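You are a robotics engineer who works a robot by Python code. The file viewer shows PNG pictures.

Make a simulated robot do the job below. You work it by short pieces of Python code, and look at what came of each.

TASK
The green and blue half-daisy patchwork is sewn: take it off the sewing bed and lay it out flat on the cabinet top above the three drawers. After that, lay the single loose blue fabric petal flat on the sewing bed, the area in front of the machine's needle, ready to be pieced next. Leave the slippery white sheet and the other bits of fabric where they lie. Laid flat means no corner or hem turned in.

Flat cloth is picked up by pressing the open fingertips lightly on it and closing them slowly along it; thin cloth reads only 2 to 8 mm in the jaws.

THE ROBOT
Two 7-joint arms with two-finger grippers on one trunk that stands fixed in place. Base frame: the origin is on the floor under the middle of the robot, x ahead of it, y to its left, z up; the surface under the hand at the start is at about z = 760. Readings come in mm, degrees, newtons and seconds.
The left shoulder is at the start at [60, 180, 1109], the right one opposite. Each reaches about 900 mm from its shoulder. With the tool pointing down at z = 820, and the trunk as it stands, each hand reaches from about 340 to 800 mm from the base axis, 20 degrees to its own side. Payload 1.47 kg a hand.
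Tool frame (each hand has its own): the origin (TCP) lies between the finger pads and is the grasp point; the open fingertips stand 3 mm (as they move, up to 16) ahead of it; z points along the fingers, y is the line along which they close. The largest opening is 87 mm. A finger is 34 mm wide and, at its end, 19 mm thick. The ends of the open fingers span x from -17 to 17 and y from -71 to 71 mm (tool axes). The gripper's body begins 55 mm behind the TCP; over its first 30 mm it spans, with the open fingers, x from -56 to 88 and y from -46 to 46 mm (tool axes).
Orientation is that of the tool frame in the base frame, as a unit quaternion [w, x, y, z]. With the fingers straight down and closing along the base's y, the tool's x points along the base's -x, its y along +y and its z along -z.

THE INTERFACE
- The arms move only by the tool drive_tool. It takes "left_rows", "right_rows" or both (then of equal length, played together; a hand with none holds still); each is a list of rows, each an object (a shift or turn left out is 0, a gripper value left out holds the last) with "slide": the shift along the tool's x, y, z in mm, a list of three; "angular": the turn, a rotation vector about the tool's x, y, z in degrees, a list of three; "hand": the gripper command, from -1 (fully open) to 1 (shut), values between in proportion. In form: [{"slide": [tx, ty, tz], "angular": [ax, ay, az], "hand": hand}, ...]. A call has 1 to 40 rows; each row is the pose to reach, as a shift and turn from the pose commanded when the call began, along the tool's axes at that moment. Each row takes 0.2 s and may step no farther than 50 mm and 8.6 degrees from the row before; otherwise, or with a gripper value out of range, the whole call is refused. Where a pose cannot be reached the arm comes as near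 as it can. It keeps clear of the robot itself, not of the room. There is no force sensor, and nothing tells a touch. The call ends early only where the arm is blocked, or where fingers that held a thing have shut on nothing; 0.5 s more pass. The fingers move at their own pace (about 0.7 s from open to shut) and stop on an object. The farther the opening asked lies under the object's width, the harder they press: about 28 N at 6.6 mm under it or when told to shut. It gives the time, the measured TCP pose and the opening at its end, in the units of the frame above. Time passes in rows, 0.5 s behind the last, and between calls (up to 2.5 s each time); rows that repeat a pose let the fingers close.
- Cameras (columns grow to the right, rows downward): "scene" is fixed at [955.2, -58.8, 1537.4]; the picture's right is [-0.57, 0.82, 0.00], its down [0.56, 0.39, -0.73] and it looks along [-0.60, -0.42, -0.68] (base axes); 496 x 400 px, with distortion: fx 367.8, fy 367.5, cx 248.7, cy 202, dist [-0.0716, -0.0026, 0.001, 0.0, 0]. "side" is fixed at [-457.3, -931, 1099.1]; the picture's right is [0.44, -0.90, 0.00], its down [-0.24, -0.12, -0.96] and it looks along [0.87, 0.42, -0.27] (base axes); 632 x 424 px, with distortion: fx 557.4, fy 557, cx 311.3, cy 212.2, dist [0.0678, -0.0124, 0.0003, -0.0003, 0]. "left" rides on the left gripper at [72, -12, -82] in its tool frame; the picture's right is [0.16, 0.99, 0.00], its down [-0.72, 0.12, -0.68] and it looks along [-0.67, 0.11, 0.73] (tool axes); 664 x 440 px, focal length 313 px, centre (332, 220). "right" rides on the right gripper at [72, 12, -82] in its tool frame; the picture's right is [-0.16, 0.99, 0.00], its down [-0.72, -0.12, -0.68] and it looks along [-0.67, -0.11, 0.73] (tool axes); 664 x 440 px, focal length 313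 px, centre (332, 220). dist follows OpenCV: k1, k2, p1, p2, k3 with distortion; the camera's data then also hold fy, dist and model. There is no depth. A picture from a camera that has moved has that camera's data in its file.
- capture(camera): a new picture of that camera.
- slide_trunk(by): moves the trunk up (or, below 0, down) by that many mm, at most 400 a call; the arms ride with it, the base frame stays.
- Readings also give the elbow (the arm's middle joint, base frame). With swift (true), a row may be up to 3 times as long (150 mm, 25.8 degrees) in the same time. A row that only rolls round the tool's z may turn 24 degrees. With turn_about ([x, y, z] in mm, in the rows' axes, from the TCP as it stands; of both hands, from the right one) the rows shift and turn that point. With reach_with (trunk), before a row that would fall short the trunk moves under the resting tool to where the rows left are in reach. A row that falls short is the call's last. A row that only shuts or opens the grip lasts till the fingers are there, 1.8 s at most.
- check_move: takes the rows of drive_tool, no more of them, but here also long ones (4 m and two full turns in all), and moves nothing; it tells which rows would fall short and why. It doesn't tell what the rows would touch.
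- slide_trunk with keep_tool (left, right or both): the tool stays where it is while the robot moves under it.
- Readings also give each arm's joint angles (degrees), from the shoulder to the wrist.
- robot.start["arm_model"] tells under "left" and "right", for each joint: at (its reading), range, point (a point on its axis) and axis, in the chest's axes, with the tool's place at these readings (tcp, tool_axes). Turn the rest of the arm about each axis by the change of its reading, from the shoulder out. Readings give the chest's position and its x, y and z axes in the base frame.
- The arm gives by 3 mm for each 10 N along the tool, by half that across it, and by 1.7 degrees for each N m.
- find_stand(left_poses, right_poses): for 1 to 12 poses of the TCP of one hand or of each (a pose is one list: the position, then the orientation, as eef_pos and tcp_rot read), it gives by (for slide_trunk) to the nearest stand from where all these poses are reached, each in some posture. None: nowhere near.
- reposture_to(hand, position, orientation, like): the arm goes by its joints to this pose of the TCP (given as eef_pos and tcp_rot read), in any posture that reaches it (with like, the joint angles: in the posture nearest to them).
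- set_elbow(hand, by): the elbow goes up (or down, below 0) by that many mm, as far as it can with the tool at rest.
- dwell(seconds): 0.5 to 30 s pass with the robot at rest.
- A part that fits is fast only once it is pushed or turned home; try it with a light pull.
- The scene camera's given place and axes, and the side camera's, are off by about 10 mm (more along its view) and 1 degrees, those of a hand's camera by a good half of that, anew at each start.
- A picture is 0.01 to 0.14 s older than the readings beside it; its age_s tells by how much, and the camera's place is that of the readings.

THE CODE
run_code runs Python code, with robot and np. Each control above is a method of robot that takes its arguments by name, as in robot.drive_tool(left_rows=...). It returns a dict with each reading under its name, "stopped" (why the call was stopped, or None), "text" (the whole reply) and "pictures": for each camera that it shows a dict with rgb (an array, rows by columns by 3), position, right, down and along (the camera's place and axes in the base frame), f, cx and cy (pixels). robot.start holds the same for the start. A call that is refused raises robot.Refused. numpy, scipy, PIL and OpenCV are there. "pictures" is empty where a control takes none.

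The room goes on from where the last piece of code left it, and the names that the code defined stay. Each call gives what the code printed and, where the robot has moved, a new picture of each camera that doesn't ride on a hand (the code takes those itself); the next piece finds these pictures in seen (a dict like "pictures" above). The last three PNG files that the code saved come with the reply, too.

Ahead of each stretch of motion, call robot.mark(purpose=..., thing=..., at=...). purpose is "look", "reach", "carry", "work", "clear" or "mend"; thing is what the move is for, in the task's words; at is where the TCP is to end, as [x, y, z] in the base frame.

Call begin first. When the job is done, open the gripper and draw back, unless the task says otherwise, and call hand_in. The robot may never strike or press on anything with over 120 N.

Request:
begin()

```text
The code runs in /workdir/runs/start0.
clock: 0.0
left_eef_pos: [531.4, -76.1, 1091.0]
left_tcp_rot: [-0.001, 0.0, 1.0, 0.0]
left_grip_width: 86.5
left_joint angles: [-37.4, 41.4, -7.3, 85.9, -13.5, 64.2, 38.6]
left_elbow: [276.5, 111.4, 1394.9]
right_eef_pos: [315.8, -405.4, 1066.0]
right_tcp_rot: [0.0, 0.0, 1.0, 0.0]
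right_grip_width: 87.1
right_joint angles: [30.6, -6.1, -1.4, 128.5, -22.9, 49.0, -18.2]
right_elbow: [58.9, -304.2, 1451.6]
trunk travel left (down, up): [-109.0, 121.0]
chest position: [28.9, 1.1, 1109.7]
chest axes: [[1.0, 0.0, 0.0], [0.0, 1.0, 0.0], [0.0, 0.0, 1.0]]
at 0 s; pictures: scene, side
```

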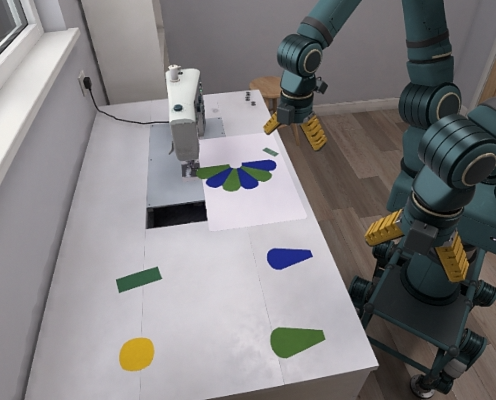

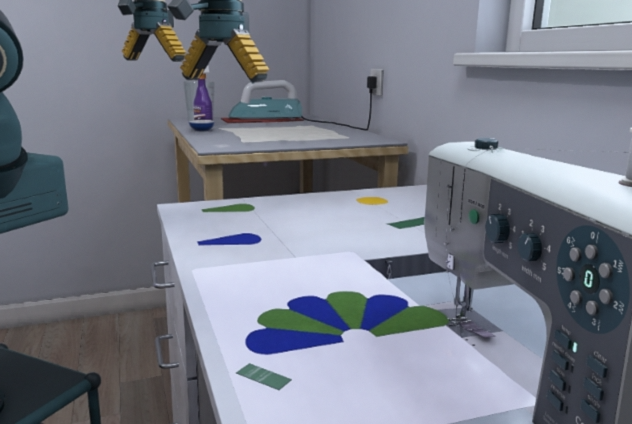

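```python
import numpy as np, cv2
from PIL import Image
print(robot.start.keys())
print(robot.start['text'])
P={}
for c in ['scene','side','left','right']:
    r=robot.capture(camera=c)
    P[c]=r['pictures'][c]
    print(c,{k:v for k,v in P[c].items() if k!='rgb'})
def save(p,name,s=2,box=None):
    im=p['rgb']
    if box: im=im[box[1]:box[3],box[0]:box[2]]
    Image.fromarray(cv2.resize(im,None,fx=s,fy=s,interpolation=cv2.INTER_CUBIC)).save(name)
save(P['scene'],'scene.png',3)
save(P['left'],'left.png',2)
save(P['right'],'right.png',2)
print(robot.start['arm_model'])
```

```text
dict_keys(['stopped', 'text', 'clock', 'left_eef_pos', 'left_tcp_rot', 'left_grip_width', 'left_joint angles', 'left_elbow', 'right_eef_pos', 'right_tcp_rot', 'right_grip_width', 'right_joint angles', 'right_elbow', 'trunk travel left (down, up)', 'chest position', 'chest axes', 'pictures', 'arm_model'])
clock: 0.0
left_eef_pos: [531.4, -76.1, 1091.0]
left_tcp_rot: [-0.001, 0.0, 1.0, 0.0]
left_grip_width: 86.5
left_joint angles: [-37.4, 41.4, -7.3, 85.9, -13.5, 64.2, 38.6]
left_elbow: [276.5, 111.4, 1394.9]
right_eef_pos: [315.8, -405.4, 1066.0]
right_tcp_rot: [0.0, 0.0, 1.0, 0.0]
right_grip_width: 87.1
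right_joint angles: [30.6, -6.1, -1.4, 128.5, -22.9, 49.0, -18.2]
right_elbow: [58.9, -304.2, 1451.6]
trunk travel left (down, up): [-109.0, 121.0]
chest position: [28.9, 1.1, 1109.7]
chest axes: [[1.0, 0.0, 0.0], [0.0, 1.0, 0.0], [0.0, 0.0, 1.0]]
scene {'position': array([ 955.2,  -58.8, 1537.4]), 'right': array([-0.5738,  0.819 ,  0.    ]), 'down': array([ 0.5609,  0.393 , -0.7286]), 'along': array([-0.5967, -0.4181, -0.6849]), 'f': 367.8, 'cx': 248.7, 'cy': 202.0, 'fy': 367.5, 'dist': array([-0.0716, -0.0026,  0.001 ,  0.    ,  0.    ]), 'model': 'radial', 'age_s': 0.105}
side {'position': array([-457.3, -931. , 1099.1]), 'right': array([ 0.438, -0.899,  0.   ]), 'down': array([-0.2395, -0.1167, -0.9638]), 'along': array([ 0.8665,  0.4222, -0.2665]), 'f': 557.4, 'cx': 311.3, 'cy': 212.2, 'fy': 557.0, 'dist': array([ 0.0678, -0.0124,  0.0003, -0.0003,  0.    ]), 'model': 'radial', 'age_s': 0.106}
left {'position': array([ 458.8,  -88.1, 1173.8]), 'right': array([-0.1585,  0.9873,  0.0024]), 'down': array([0.7233, 0.1145, 0.681 ]), 'along': array([ 0.6721,  0.1096, -0.7323]), 'f': 312.7, 'cx': 332.0, 'cy': 220.0, 'age_s': 0.098}
right {'position': array([ 244. , -393.2, 1148.3]), 'right': array([1.586e-01, 9.873e-01, 5.000e-04]), 'down': array([ 0.7233, -0.1165,  0.6806]), 'along': array([ 0.672 , -0.1075, -0.7327]), 'f': 312.7, 'cx': 332.0, 'cy': 220.0, 'age_s': 0.088}
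{'left': {'at': [-37.39, 41.41, -7.33, 85.9, -13.54, 64.22, 38.56], 'range': [[-129.0, 129.0], [-84.0, 118.0], [-147.0, 147.0], [2.0, 147.0], [-164.0, 164.0], [-115.0, 115.0], [-172.0, 172.0]], 'point': [[30.0, 122.9, -155.6], [30.0, 179.7, 0.0], [87.4, 166.6, 92.0], [246.4, 115.2, 288.0], [340.0, 51.8, 274.1], [500.9, -76.4, 174.7], [500.9, -76.4, 104.7]], 'axis': [[0.0, 0.3429, 0.9394], [0.6073, 0.7463, -0.2724], [-0.5256, 0.1202, -0.8422], [0.5263, 0.8238, -0.2108], [-0.7043, 0.5612, 0.4347], [0.6232, 0.7821, 0.0], [-0.0002, 0.0001, 1.0]], 'slides': [False, False, False, False, False, False, False], 'tcp': [500.9, -76.5, -17.7], 'tool_axes': [[-1.0, -0.0001, -0.0002], [-0.0001, 1.0, -0.0001], [0.0002, -0.0001, -1.0]]}, 'right': {'at': [30.58, -6.13, -1.44, 128.48, -22.86, 49.02, -18.21], 'range': [[-129.0, 129.0], [-84.0, 118.0], [-147.0, 147.0], [2.0, 147.0], [-164.0, 164.0], [-115.0, 115.0], [-172.0, 172.0]], 'point': [[30.0, -122.9, -155.6], [30.0, -179.7, 0.0], [20.0, -211.4, 104.0], [28.2, -305.2, 343.8], [122.2, -351.5, 299.3], [286.1, -405.4, 149.5], [286.1, -405.4, 79.5]], 'axis': [[0.0, 0.3429, -0.9394], [0.5087, 0.8087, 0.2952], [-0.092, -0.2899, 0.9526], [0.5301, 0.7956, 0.2933], [0.7171, -0.236, -0.6558], [0.3126, 0.9499, 0.0], [-0.0001, 0.0001, -1.0]], 'slides': [False, False, False, False, False, False, False], 'tcp': [286.1, -405.4, -42.9], 'tool_axes': [[-1.0, 0.0001, 0.0001], [0.0001, 1.0, 0.0001], [-0.0001, 0.0001, -1.0]]}}
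at 0 s; pictures: scene.png, left.png, right.png
```

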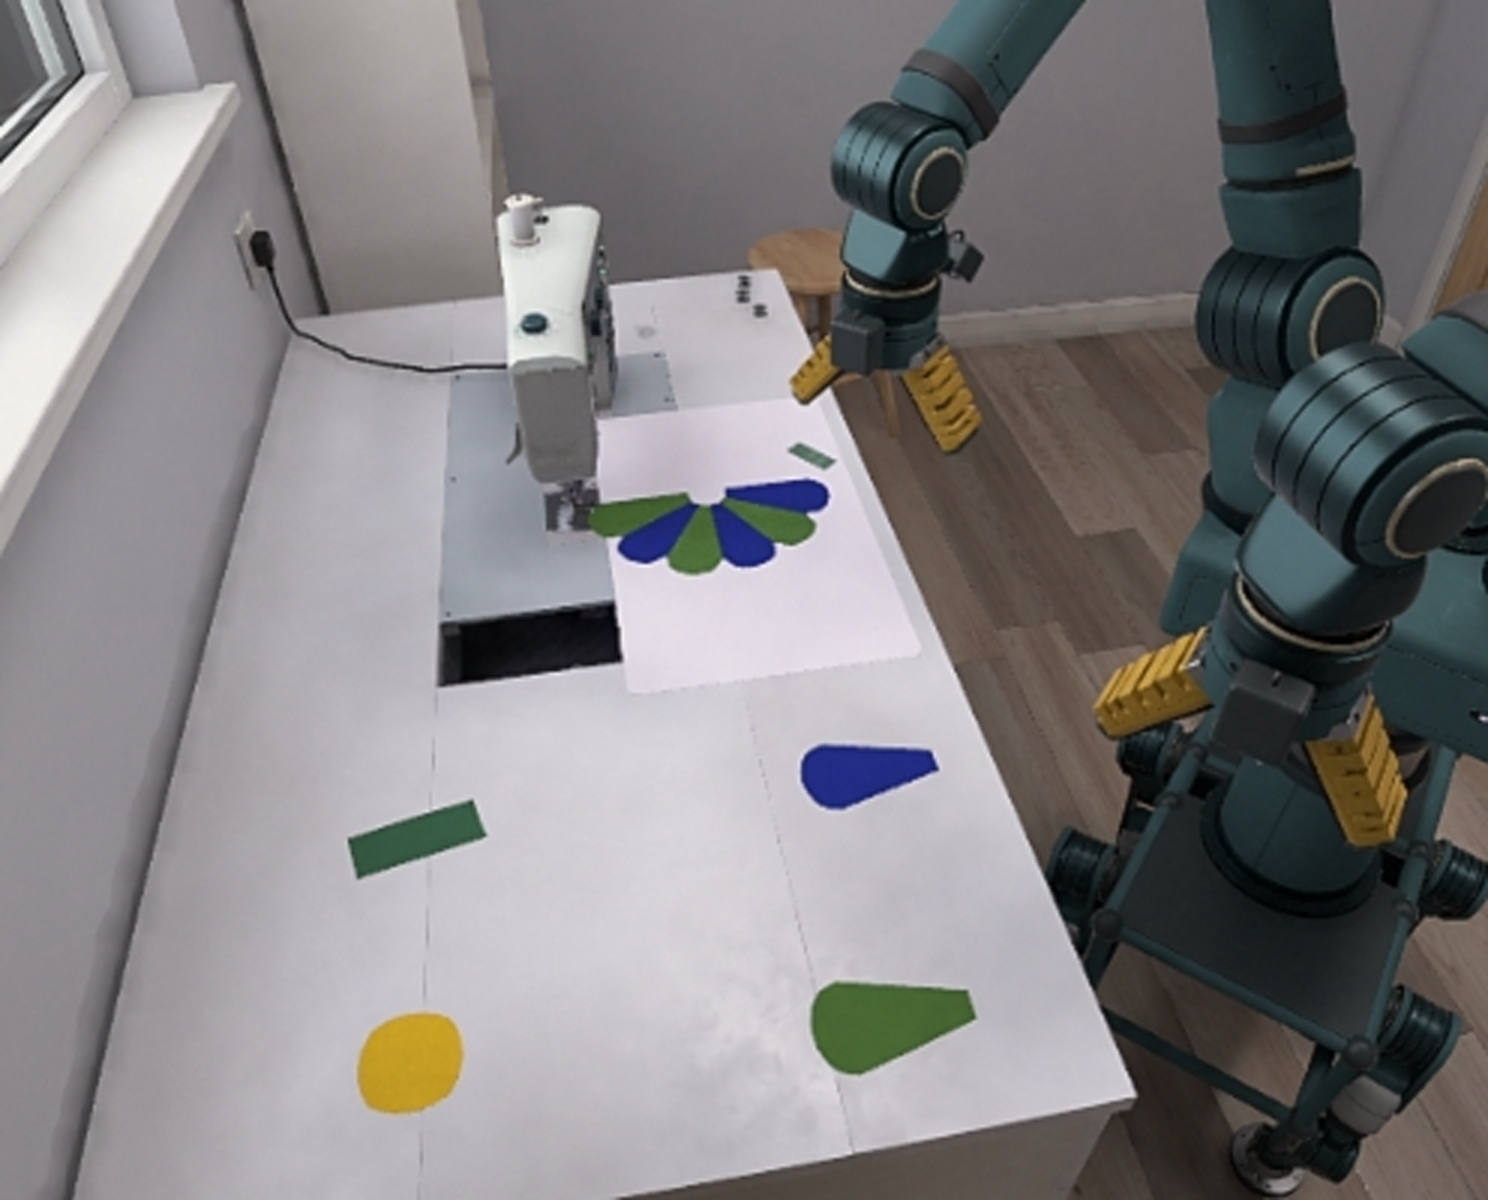

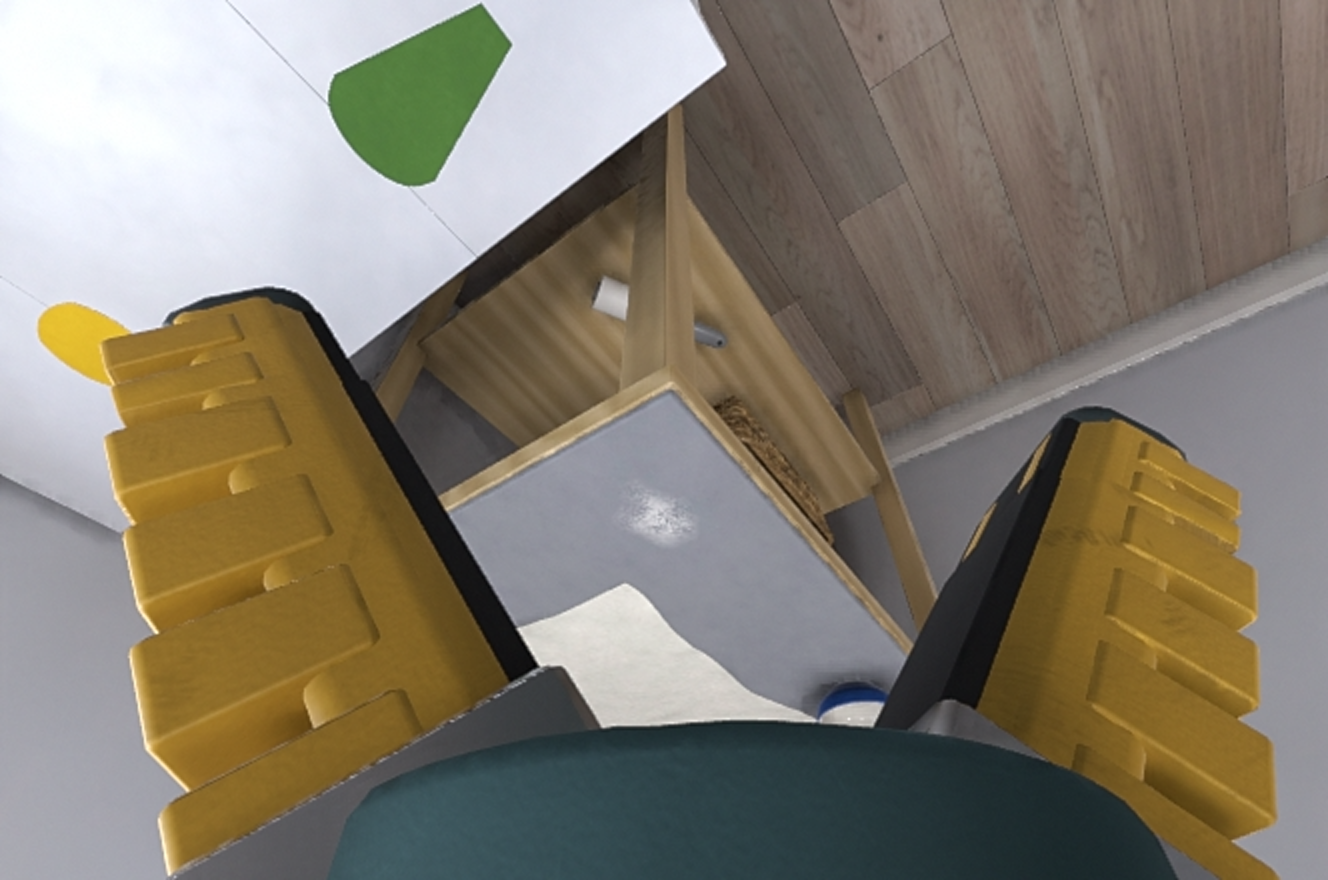

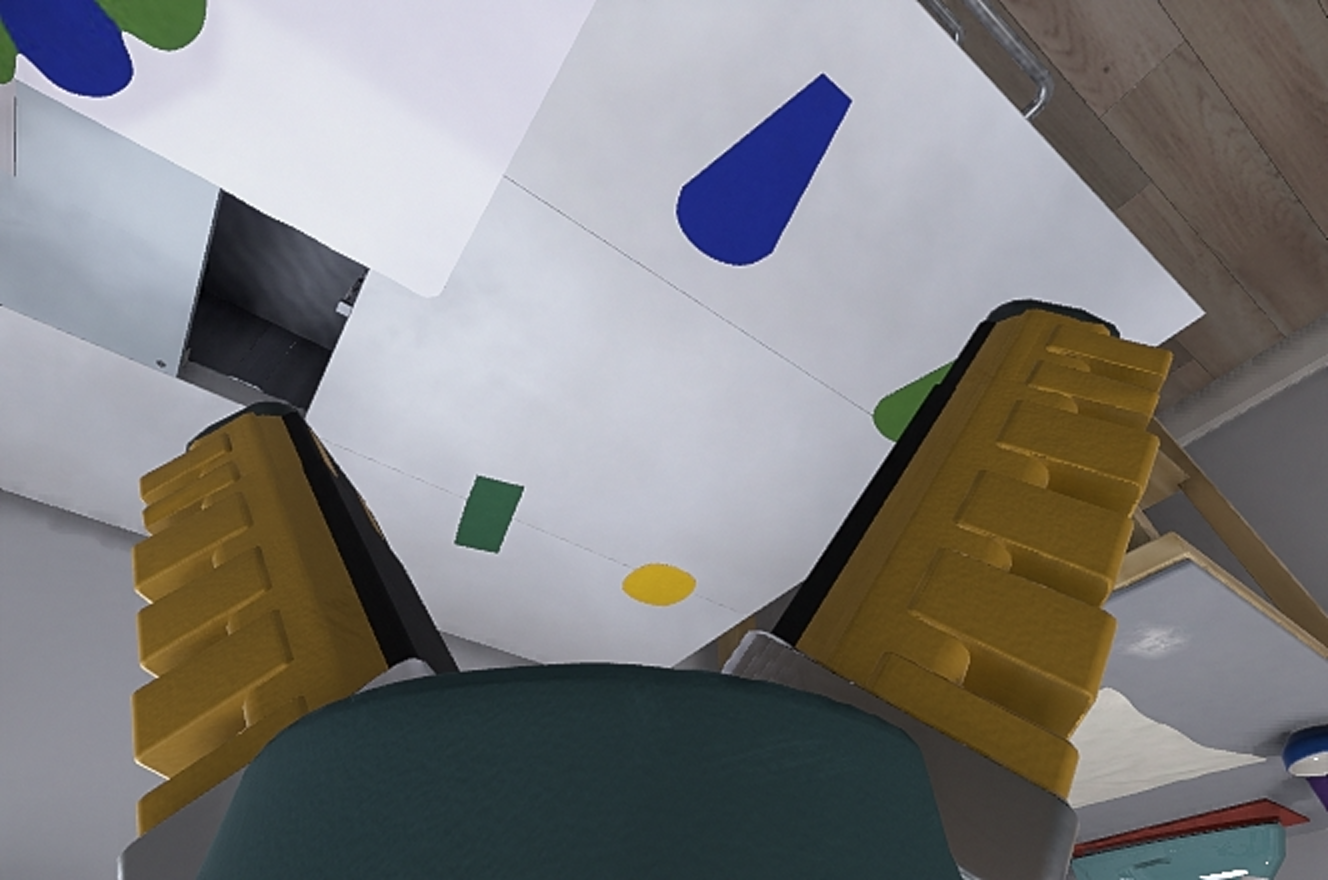

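```python
def ray(p,u,v):
    f=p['f']; fy=p.get('fy',f)
    K=np.array([[f,0,p['cx']],[0,fy,p['cy']],[0,0,1.]])
    d=p.get('dist',np.zeros(5))
    xy=cv2.undistortPoints(np.array([[[u,v]]],float),K,np.array(d,float)).ravel()
    return p['right']*xy[0]+p['down']*xy[1]+p['along']
def hit(p,u,v,z=760):
    d=ray(p,u,v); return p['position']+d*(z-p['position'][2])/d[2]
def proj(p,X):
    X=np.atleast_2d(X).astype(float)-p['position']
    zc=X@p['along']; x=X@p['right']/zc; y=X@p['down']/zc
    d=p.get('dist',np.zeros(5)); r2=x*x+y*y
    k=1+d[0]*r2+d[1]*r2**2+d[4]*r2**3
    xd=x*k+2*d[2]*x*y+d[3]*(r2+2*x*x); yd=y*k+d[2]*(r2+2*y*y)+2*d[3]*x*y
    out=np.stack([p['f']*xd+p['cx'],p.get('fy',p['f'])*yd+p['cy']],1)
    out[(zc<=0)|(r2>3)]=-1e3
    return out
def top(p,x0,x1,y0,y1,z=760,s=1.0,grid=100):
    # picture up = +x, left = +y
    xs=np.arange(x1,x0,-1/s); ys=np.arange(y1,y0,-1/s)
    XX,YY=np.meshgrid(xs,ys,indexing='ij')
    uv=proj(p,np.stack([XX.ravel(),YY.ravel(),np.full(XX.size,z)],1)).astype(np.float32)
    im=cv2.remap(p['rgb'],uv[:,0].reshape(XX.shape),uv[:,1].reshape(XX.shape),cv2.INTER_CUBIC)
    if grid:
        for gx in range(int(np.ceil(x0/grid))*grid,int(x1),grid):
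            r=int((x1-gx)*s); cv2.line(im,(0,r),(im.shape[1],r),(255,80,80),1); cv2.putText(im,f'x{gx}',(2,r-2),0,0.45,(255,0,0),1)
        for gy in range(int(np.ceil(y0/grid))*grid,int(y1),grid):
            c=int((y1-gy)*s); cv2.line(im,(c,0),(c,im.shape[0]),(255,80,80),1); cv2.putText(im,f'y{gy}',(c+2,12),0,0.45,(255,0,0),1)
    return im
save(P['side'],'side.png',2.5)
Image.fromarray(top(P['scene'],-600,1100,-1400,100,s=0.8)).save('topscene.png')
Image.fromarray(top(P['side'],-600,1100,-1400,100,s=0.8)).save('topside.png')
```

```text
at 0 s; pictures: side.png, topscene.png, topside.png
```

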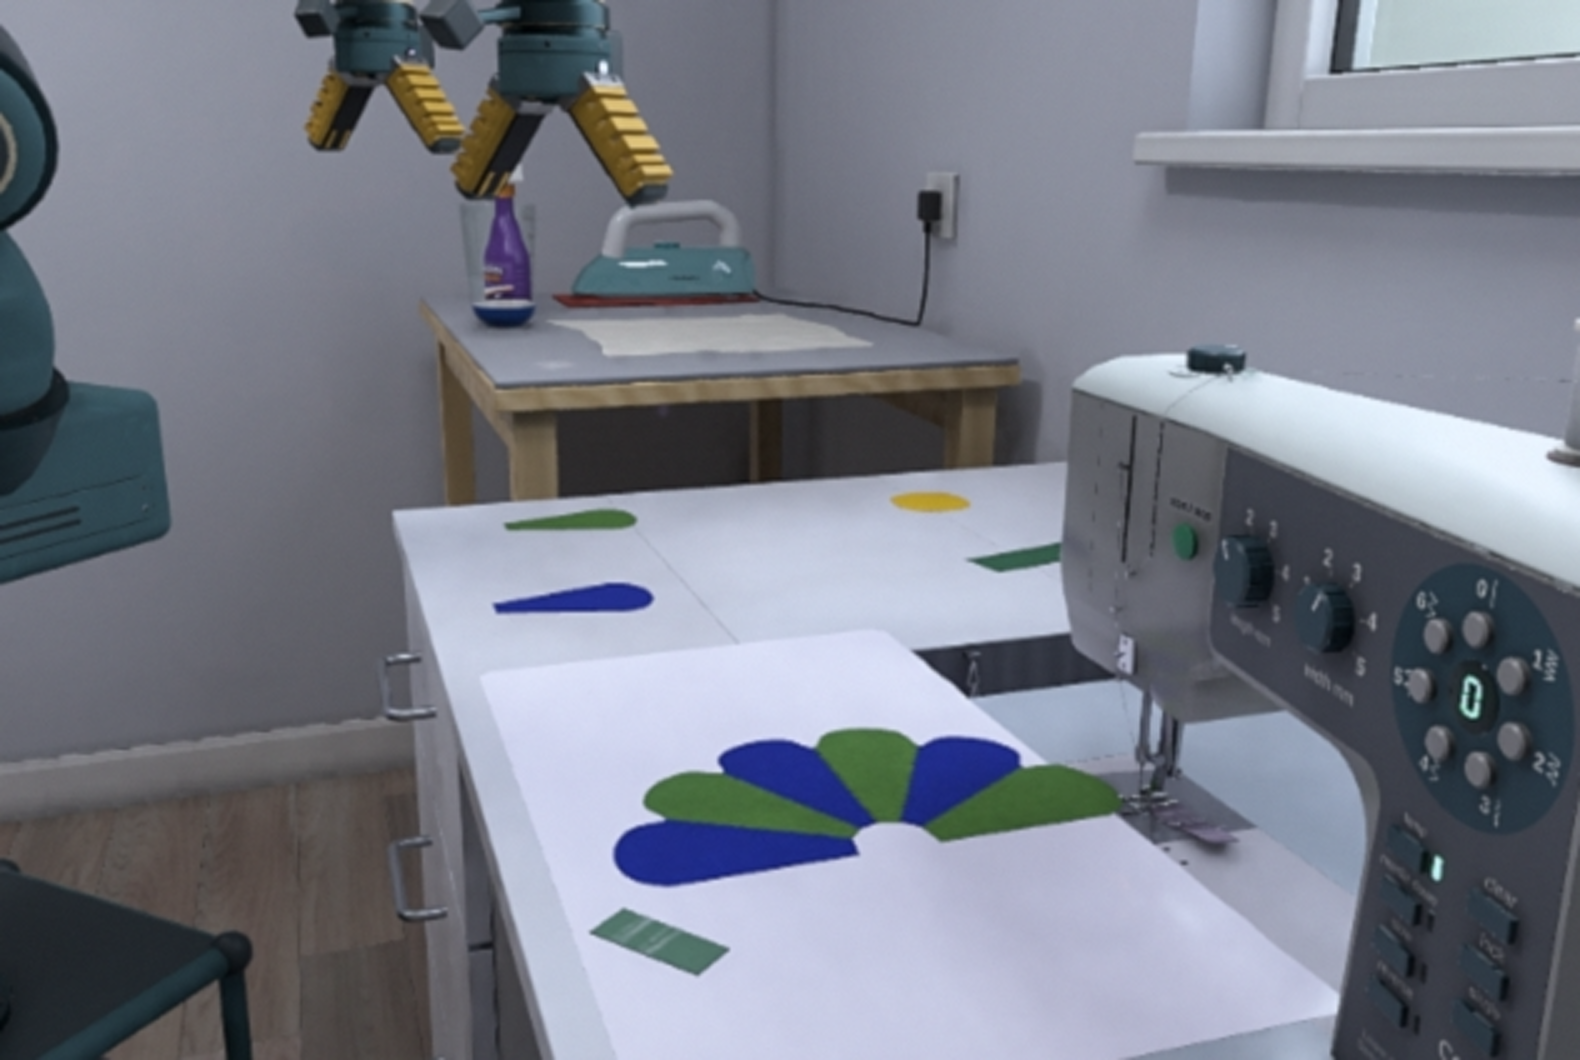

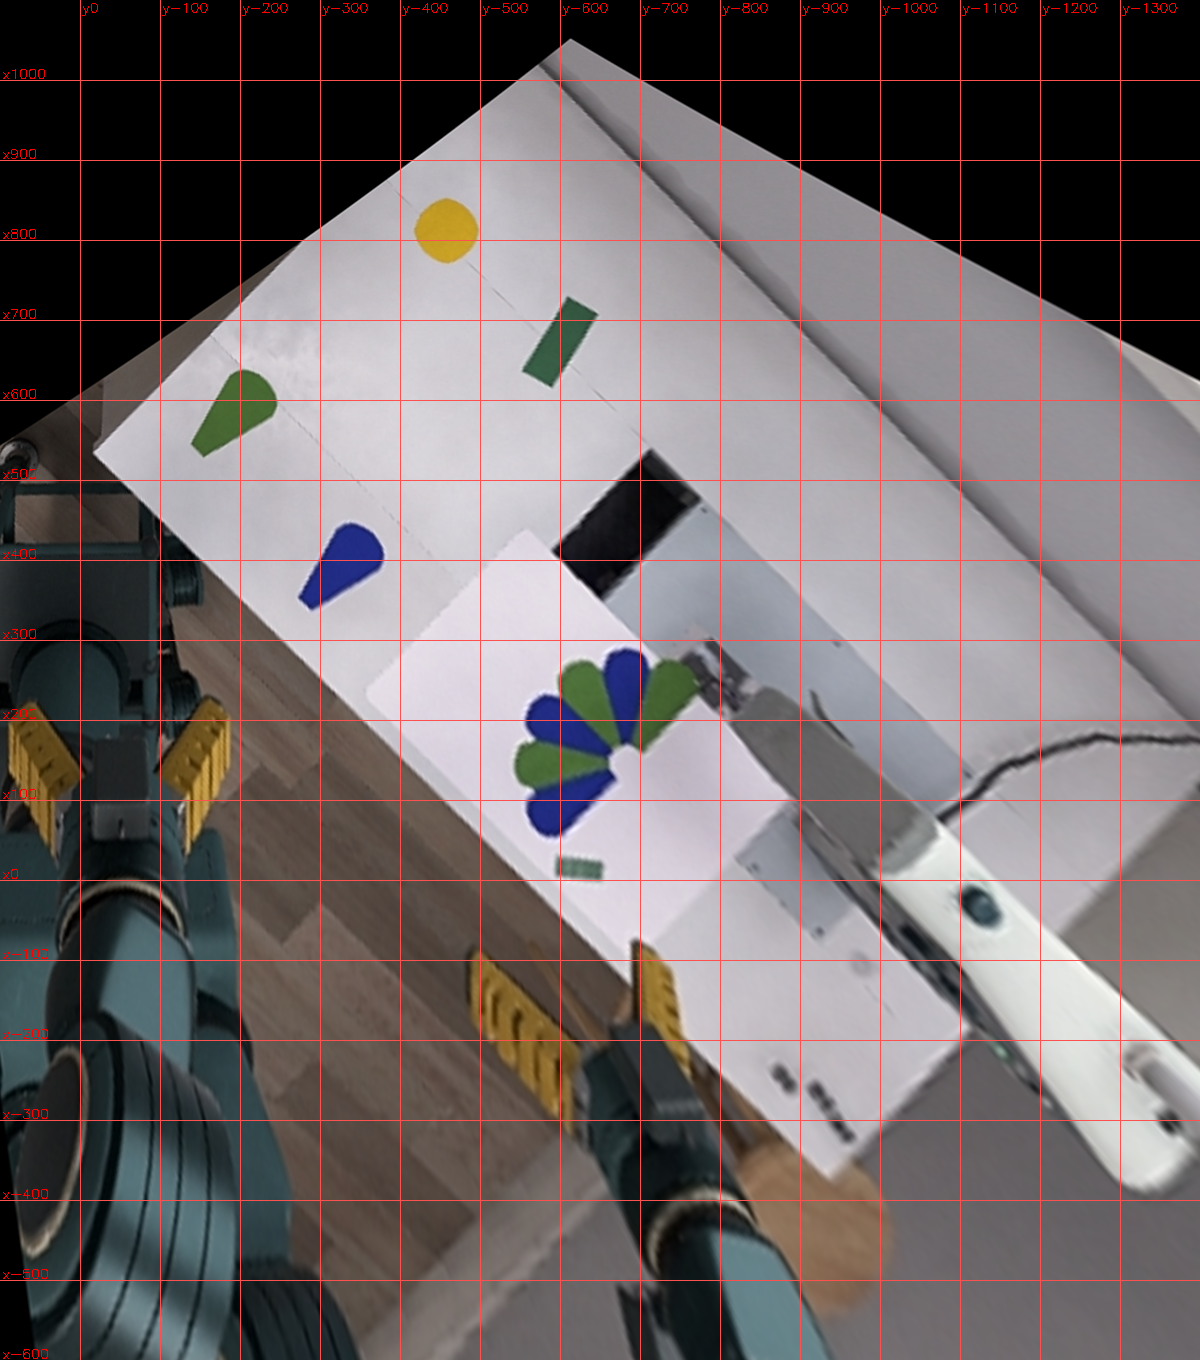

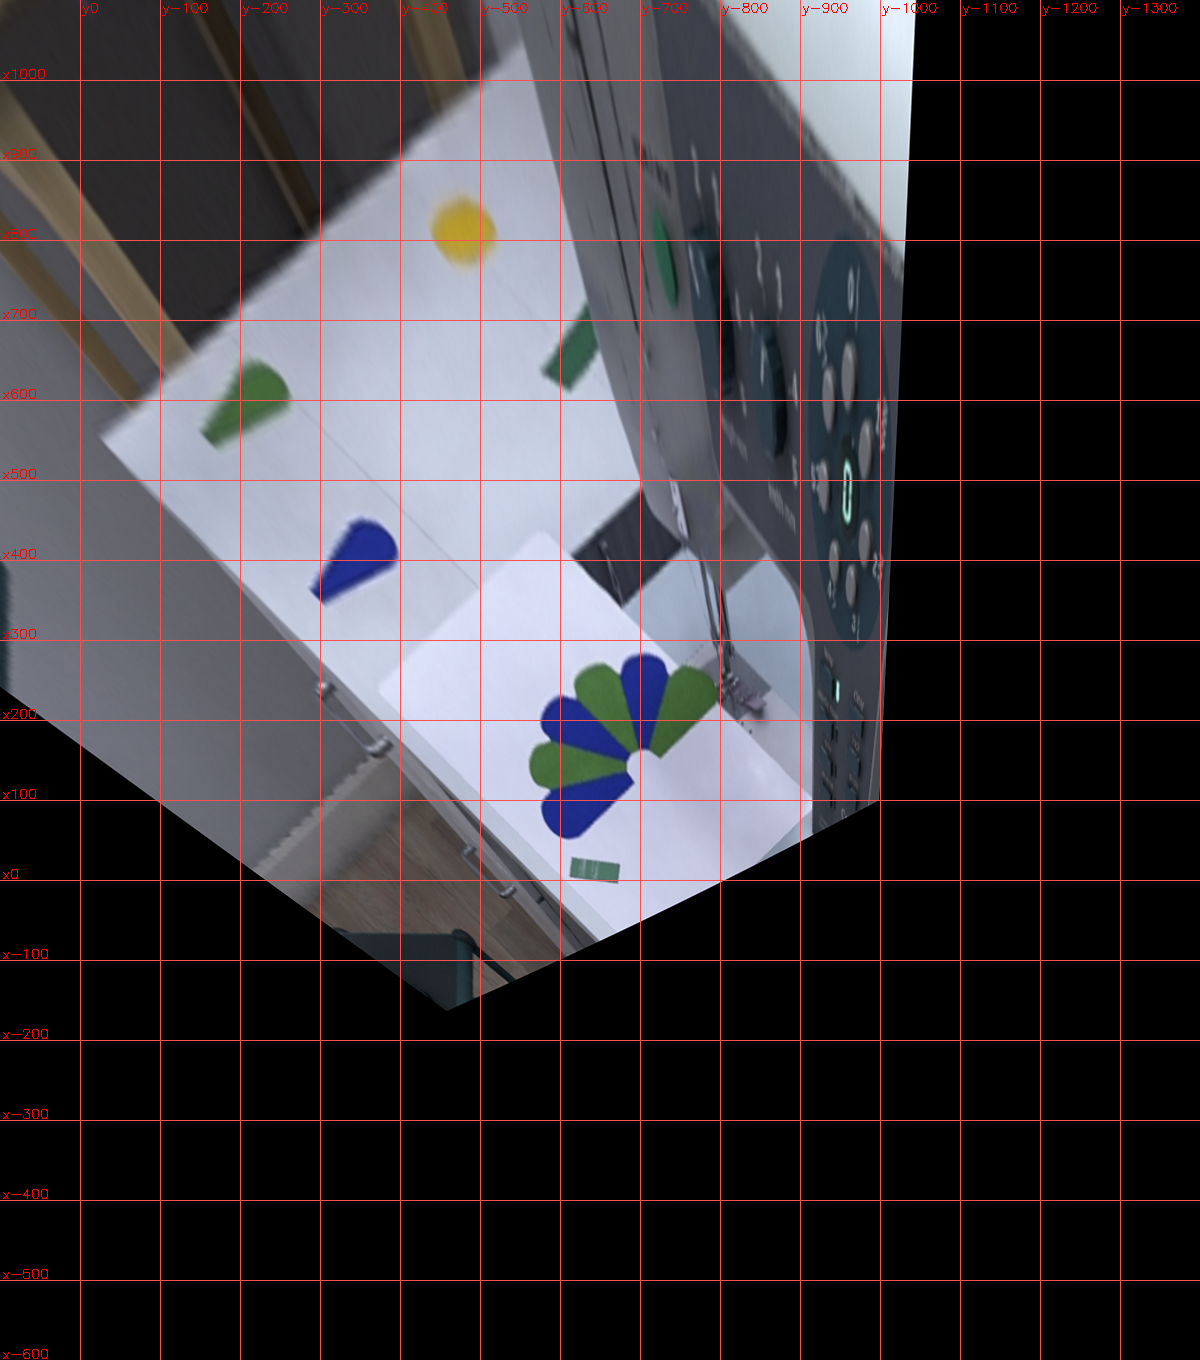

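```python
def zoom(p,box,s,name=None,step=10,gain=1.0):
    im=p['rgb'][box[1]:box[3],box[0]:box[2]]
    im=cv2.resize(im,None,fx=s,fy=s,interpolation=cv2.INTER_CUBIC)
    im=np.clip(im.astype(float)*gain,0,255).astype(np.uint8).copy()
    for u in range((box[0]//step+1)*step,box[2],step):
        c=int((u-box[0]+0.5)*s); cv2.line(im,(c,0),(c,8),(255,0,0),1); cv2.putText(im,str(u),(c-12,20),0,0.4,(255,0,0),1)
    for v in range((box[1]//step+1)*step,box[3],step):
        r=int((v-box[1]+0.5)*s); cv2.line(im,(0,r),(8,r),(255,0,0),1); cv2.putText(im,str(v),(10,r+4),0,0.4,(255,0,0),1)
    if name: Image.fromarray(im).save(name)
    return im
zoom(P['side'],(130,185,300,424),5,'a.png',gain=1.3)
zoom(P['side'],(380,240,530,370),8,'b.png')
zoom(P['side'],(105,0,290,100),7,'c.png',gain=1.3)
```

```text
at 0 s; pictures: a.png, b.png, c.png
```

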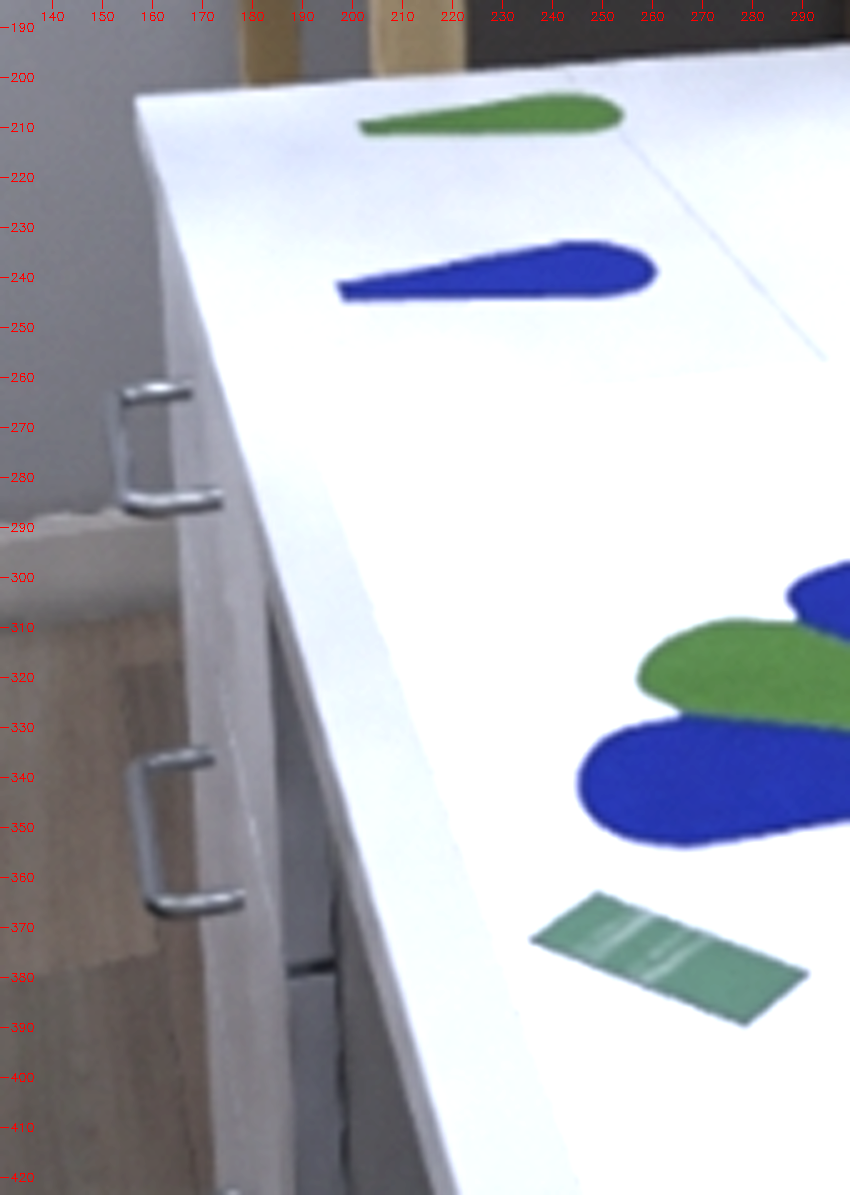

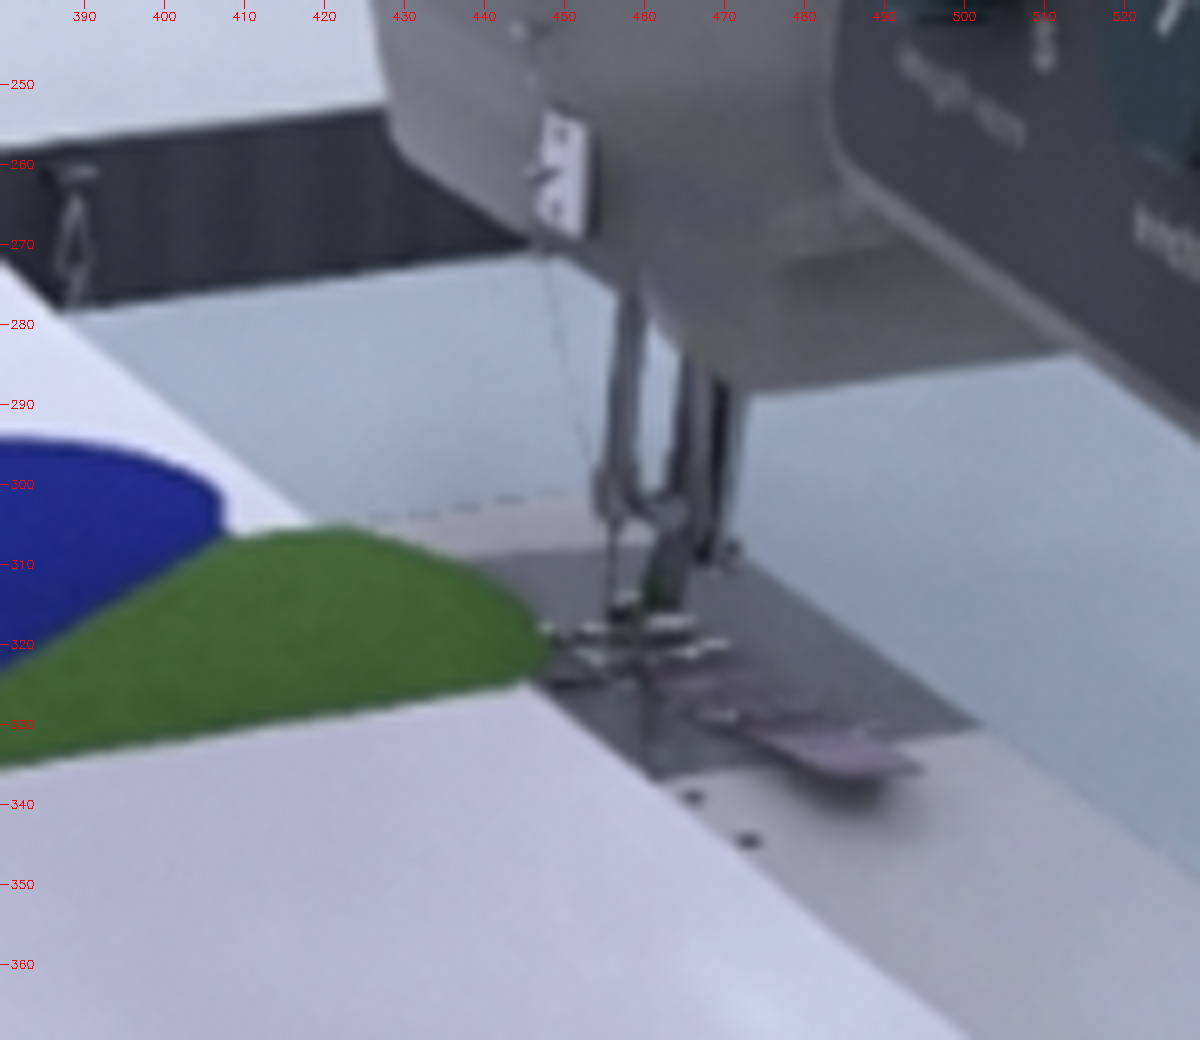

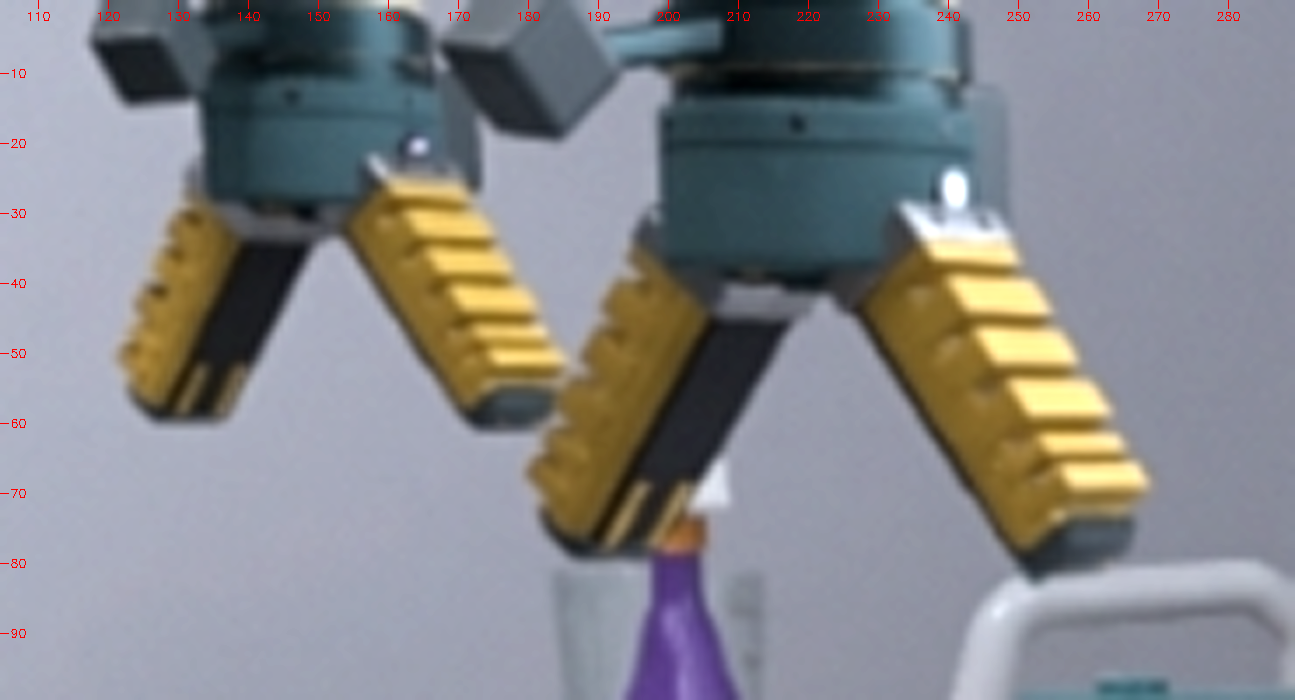

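```python
from scipy.spatial.transform import Rotation as Rot
from scipy.optimize import least_squares
np.set_printoptions(precision=1,suppress=True)
def satmask(im,th=70):
    hsv=cv2.cvtColor(im,cv2.COLOR_RGB2HSV)
    return (hsv[...,1]>th)
def blob_px(p,near,half=90,z=760,th=80):
    s=2
    im=top(p,near[0]-half,near[0]+half,near[1]-half,near[1]+half,z=z,s=s,grid=0)
    m=(im.astype(int).min(2)<0.62*np.median(im.astype(int).min(2))).astype(np.uint8)
    n,lab,st,ce=cv2.connectedComponentsWithStats(m)
    i=lab[half*s,half*s]
    c=ce[i]; X=np.array([near[0]+half-c[1]/s,near[1]+half-c[0]/s,z])
    return proj(p,X)[0],X,st[i,4]/s/s
obs=[]
for nm,near,cams in [('blue',(400,-335),['scene','side','right']),('green',(590,-200),['scene','side']),('yellow',(810,-465),['scene','side','right']),('rect',(672,-600),['scene','right'])]:
    for c in cams:
        uv,X,A=blob_px(P[c],near); print(nm,c,uv,X,A); obs.append((c,nm,uv))
uv,X,A=blob_px(P['left'],(598,-200),half=70); print('green left',uv,X,A)
def px(x,y,s): return np.array([(x+.5)/s-.5,(y+.5)/s-.5])
obs+=[('scene','corner',px(1137,1097,3)),('side','corner',px(393,511,2.5)),('right','corner',px(1205,315,2)),('left','corner',px(726,64,2)),
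('scene','bl1',px(932,751,3)),('scene','bl2',px(939,770,3)),('right','bl1',px(823,73,2)),('right','bl2',px(852,100,2)),('side','bl1',px(497,613,2.5)),('side','bl2',px(493,604,2.5)),
('scene','gr1',px(968,991,3)),('scene','gr2',px(976,1018,3)),('left','gr1',px(482,3,2)),('left','gr2',px(512,44,2)),
('scene','h1',px(438,687,3)),('right','h1',px(308,414,2)),('scene','h2',px(441,622,3)),('right','h2',px(177,376,2)),
('scene','h3',px(623,661,3)),('right','h3',px(369,269,2)),('side','h3',px(915,651,2.5)),('scene','h4',px(616,600,3)),('right','h4',px(220,188,2)),('side','h4',px(970,697,2.5)),
('scene','p1',px(688,492,3)),('side','p1',px(944,841,2.5)),('scene','p2',px(726,488,3)),('side','p2',px(859,855,2.5)),
('scene','lab',px(812,456,3)),('side','lab',px(660,941,2.5))]
for c,nm,uv_ in obs: print(c,nm,hit(P[c],*uv_))
```

```text
blue scene [286.5 256.7] [ 394.7 -328.3  760. ] 6203.75
blue side [233.4 239.5] [ 400.8 -345.1  760. ] 6080.75
blue right [377.7  93.1] [ 398.6 -360.8  760. ] 6130.0
green scene [294.  339.8] [ 586.5 -194.2  760. ] 6207.5
green side [231.6 208. ] [ 597.  -209.4  760. ] 5718.0
yellow scene [136.2 353.5] [ 812.1 -457.6  760. ] 4666.0
yellow side [371.7 200.2] [ 811.4 -479.1  760. ] 4005.25
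yellow right [329.1 292.4] [ 809.7 -490.3  760. ] 4517.75
rect scene [138.2 278.8] [ 673.  -599.7  760. ] 4724.75
rect right [263.3 256.3] [ 672.4 -594.   760. ] 27661.0
green left [207.4  51. ] [ 588.2 -218.   760. ] 6241.25
scene blue [ 394.7 -328.3  760. ]
side blue [ 400.7 -345.1  760. ]
right blue [ 398.6 -360.8  760. ]
scene green [ 586.5 -194.2  760. ]
side green [ 596.7 -209.6  760. ]
scene yellow [ 812.1 -457.7  760. ]
side yellow [ 811.1 -479.1  760. ]
right yellow [ 809.6 -490.2  760. ]
scene rect [ 673.  -599.7  760. ]
right rect [ 672.4 -593.9  760. ]
scene corner [535.1 -15.2 760. ]
side corner [548.8 -29.2 760. ]
right corner [540.7 -49.5 760. ]
left corner [538.9 -38.2 760. ]
scene bl1 [ 337.8 -286.9  760. ]
scene bl2 [ 353.6 -271.4  760. ]
right bl1 [ 342.5 -320.8  760. ]
right bl2 [ 358.7 -304.5  760. ]
side bl1 [ 345.2 -304.3  760. ]
side bl2 [ 361.2 -288.5  760. ]
scene gr1 [ 529.6 -152.9  760. ]
scene gr2 [ 545.7 -137.9  760. ]
left gr1 [ 531.5 -176.6  760. ]
left gr2 [ 548.4 -160.5  760. ]
scene h1 [ 540.1 -712.1  760. ]
right h1 [ 524.8 -732.3  760. ]
scene h2 [ 475.2 -776.3  760. ]
right h2 [ 473.  -811.4  760. ]
scene h3 [ 410.8 -588.5  760. ]
right h3 [ 412.4 -622.1  760. ]
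side h3 [ 405.4 -615.9  760. ]
scene h4 [ 347.2 -650.8  760. ]
right h4 [ 347.  -686.9  760. ]
side h4 [ 342. -677.  760.]
scene p1 [ 157.7 -701.2  760. ]
side p1 [ 153.9 -725.9  760. ]
scene p2 [ 126.3 -669.6  760. ]
side p2 [ 121.7 -693.   760. ]
scene lab [  14.9 -622.   760. ]
side lab [  12.3 -643.8  760. ]
at 0 s; pictures: none, as the robot has not moved
```

```python
obs=[o for o in obs if not (o[1] in('rect','h1'))]
PIC={c:P[c] for c in P}; KIND={c:c for c in P}
CAMS=['scene','side','left','right']
def corr(p,d):
    q=dict(p); M=np.stack([p['right'],p['down'],p['along']],1)
    q['position']=p['position']+M@d[:3]
    M2=M@Rot.from_rotvec(np.radians(d[3:6])).as_matrix()
    q['right'],q['down'],q['along']=M2.T
    return q
def bundle(obs,zsig=4):
    names=sorted({o[1] for o in obs})
    X0=np.array([np.mean([hit(PIC[c],*uv)[:2] for c,n,uv in obs if n==nm],0) for nm in names])
    def res(x):
        D=x[:24].reshape(4,6); z=x[24]; X=x[25:].reshape(-1,2); r=[]
        Q={k:corr(PIC[k],D[CAMS.index(KIND[k])]) for k in PIC}
        for c,n,uv in obs: r+=list((proj(Q[c],[*X[names.index(n)],z])[0]-uv)/0.6)
        for i in range(4):
            k=1 if i<2 else 0.55
            r+=list(D[i,:3]/(np.array([6,6,10])*k))+list(D[i,3:]/(0.6*k))
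        r.append((z-760)/zsig)
        return np.array(r)
    s=least_squares(res,np.r_[np.zeros(24),760,X0.ravel()],loss='soft_l1',f_scale=2)
    cov=np.linalg.inv(s.jac.T@s.jac)
    print('z',s.x[24],'+-',cov[24,24]**.5,'rms',np.sqrt(np.mean(s.fun[:2*len(obs)]**2))*0.6)
    return {c:s.x[6*i:6*i+6] for i,c in enumerate(CAMS)},s.x[24],dict(zip(names,s.x[25:].reshape(-1,2)))
D,ZT,PT=bundle(obs); print(D); print(PT)
C={c:corr(P[c],D[c]) for c in CAMS}
e1=hit(C['scene'],*px(1137,1097,3),ZT); e2=hit(C['scene'],*px(777,269,3),ZT)
U=(e2-e1)/np.linalg.norm(e2-e1); V=np.array([-U[1],U[0],0]); O=np.array([*PT['corner'],0])
print(U*100,V*100,np.linalg.norm(e2-e1))
def T(X): X=np.array(X,float); X=X if len(X)==3 else np.r_[X,0]; return np.array([(X-O)@U,(X-O)@V,X[2]])
def B(u,v,z): return O+U*u+V*v+np.array([0,0,z])
def tri(*a):
    A=np.zeros((3,3));b=np.zeros(3)
    for p,uv in a:
        d=ray(p,*uv); d/=np.linalg.norm(d); M=np.eye(3)-np.outer(d,d); A+=M;b+=M@p['position']
    return np.linalg.solve(A,b)
print('handle far bend',T(tri((C['side'],(153,264)),(C['right'],px(1047,80,2)))))
print('handle far foot',T(tri((C['side'],(167,262.5)),(C['right'],px(1030,113,2)))))
hz=tri((C['side'],(153,264)),(C['right'],px(1047,80,2)))[2]
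print('handle near',T(hit(C['side'],154,285,hz)))
print('knob top',T(tri((C['side'],px(1216,353,2.5)),(C['scene'],px(533,321,3)))))
print('head top front',T(tri((C['side'],px(1073,388,2.5)),(C['scene'],px(585,364,3)))))
print('head low front',T(tri((C['side'],px(1072,645,2.5)),(C['scene'],px(593,472,3)))))
print('needle',T(hit(C['side'],456,323,ZT)))
def topT(p,u0,u1,v0,v1,z=None,s=1.0,grid=100):
    z=ZT if z is None else z
    us=np.arange(u0,u1,1/s); vs=np.arange(v1,v0,-1/s)
    UU,VV=np.meshgrid(us,vs)
    X=O+UU.ravel()[:,None]*U+VV.ravel()[:,None]*V+np.array([0,0,z])
    uv=proj(p,X).astype(np.float32)
    im=cv2.remap(p['rgb'],uv[:,0].reshape(UU.shape),uv[:,1].reshape(UU.shape),cv2.INTER_CUBIC)
    if grid:
        for g in range(int(np.ceil(u0/grid))*grid,int(u1),grid):
            c=int((g-u0)*s); cv2.line(im,(c,0),(c,im.shape[0]),(255,120,120),1); cv2.putText(im,f'u{g}',(c+2,12),0,0.45,(255,0,0),1)
        for g in range(int(np.ceil(v0/grid))*grid,int(v1),grid):
            r=int((v1-g)*s); cv2.line(im,(0,r),(im.shape[1],r),(255,120,120),1); cv2.putText(im,f'v{g}',(2,r-2),0,0.45,(255,0,0),1)
    return im
Image.fromarray(topT(C['scene'],-50,1350,-100,800)).save('a.png')
Image.fromarray(topT(C['side'],550,900,0,400,s=3,grid=50)).save('b.png')
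```

```text
z 759.5879932180568 +- 2.936146469610587 rms 0.21932107022627423
{'scene': array([-7.4, -2.1,  6.4,  0.4, -0.8,  0.6]), 'side': array([ 5.3, -0.4, -3.5, -0.1, -0. , -0.5]), 'left': array([-1.3, -0. ,  1.4, -0. , -0.1, -0.1]), 'right': array([ 6.1, -1.1, -5. , -0.1,  0. , -0.1])}
{'bl1': array([ 340.6, -313.4]), 'bl2': array([ 356.9, -297.2]), 'blue': array([ 397.2, -353.8]), 'corner': array([540.1, -40. ]), 'gr1': array([ 532.8, -178.1]), 'gr2': array([ 549.6, -162.2]), 'green': array([ 589.9, -218.8]), 'h2': array([ 473.5, -809.3]), 'h3': array([ 411.7, -618.4]), 'h4': array([ 345.5, -682.7]), 'lab': array([  12.7, -650.9]), 'p1': array([ 156.3, -732.1]), 'p2': array([ 123.7, -699.3]), 'yellow': array([ 814.2, -483.9])}
[-70.4 -71.    0. ] [ 71.  -70.4   0. ] 1310.847069199961
handle far bend [183.8 -27.8 676.9]
handle far foot [174.4  -4.1 674.6]
handle near [301.4 -31.7 676.9]
knob top [ 752.5  359.2 1001.8]
head top front [698.3 312.8 977.8]
head low front [710.9 317.3 837.8]
needle [760.2 331.  759.6]
at 0 s; pictures: a.png, b.png
```

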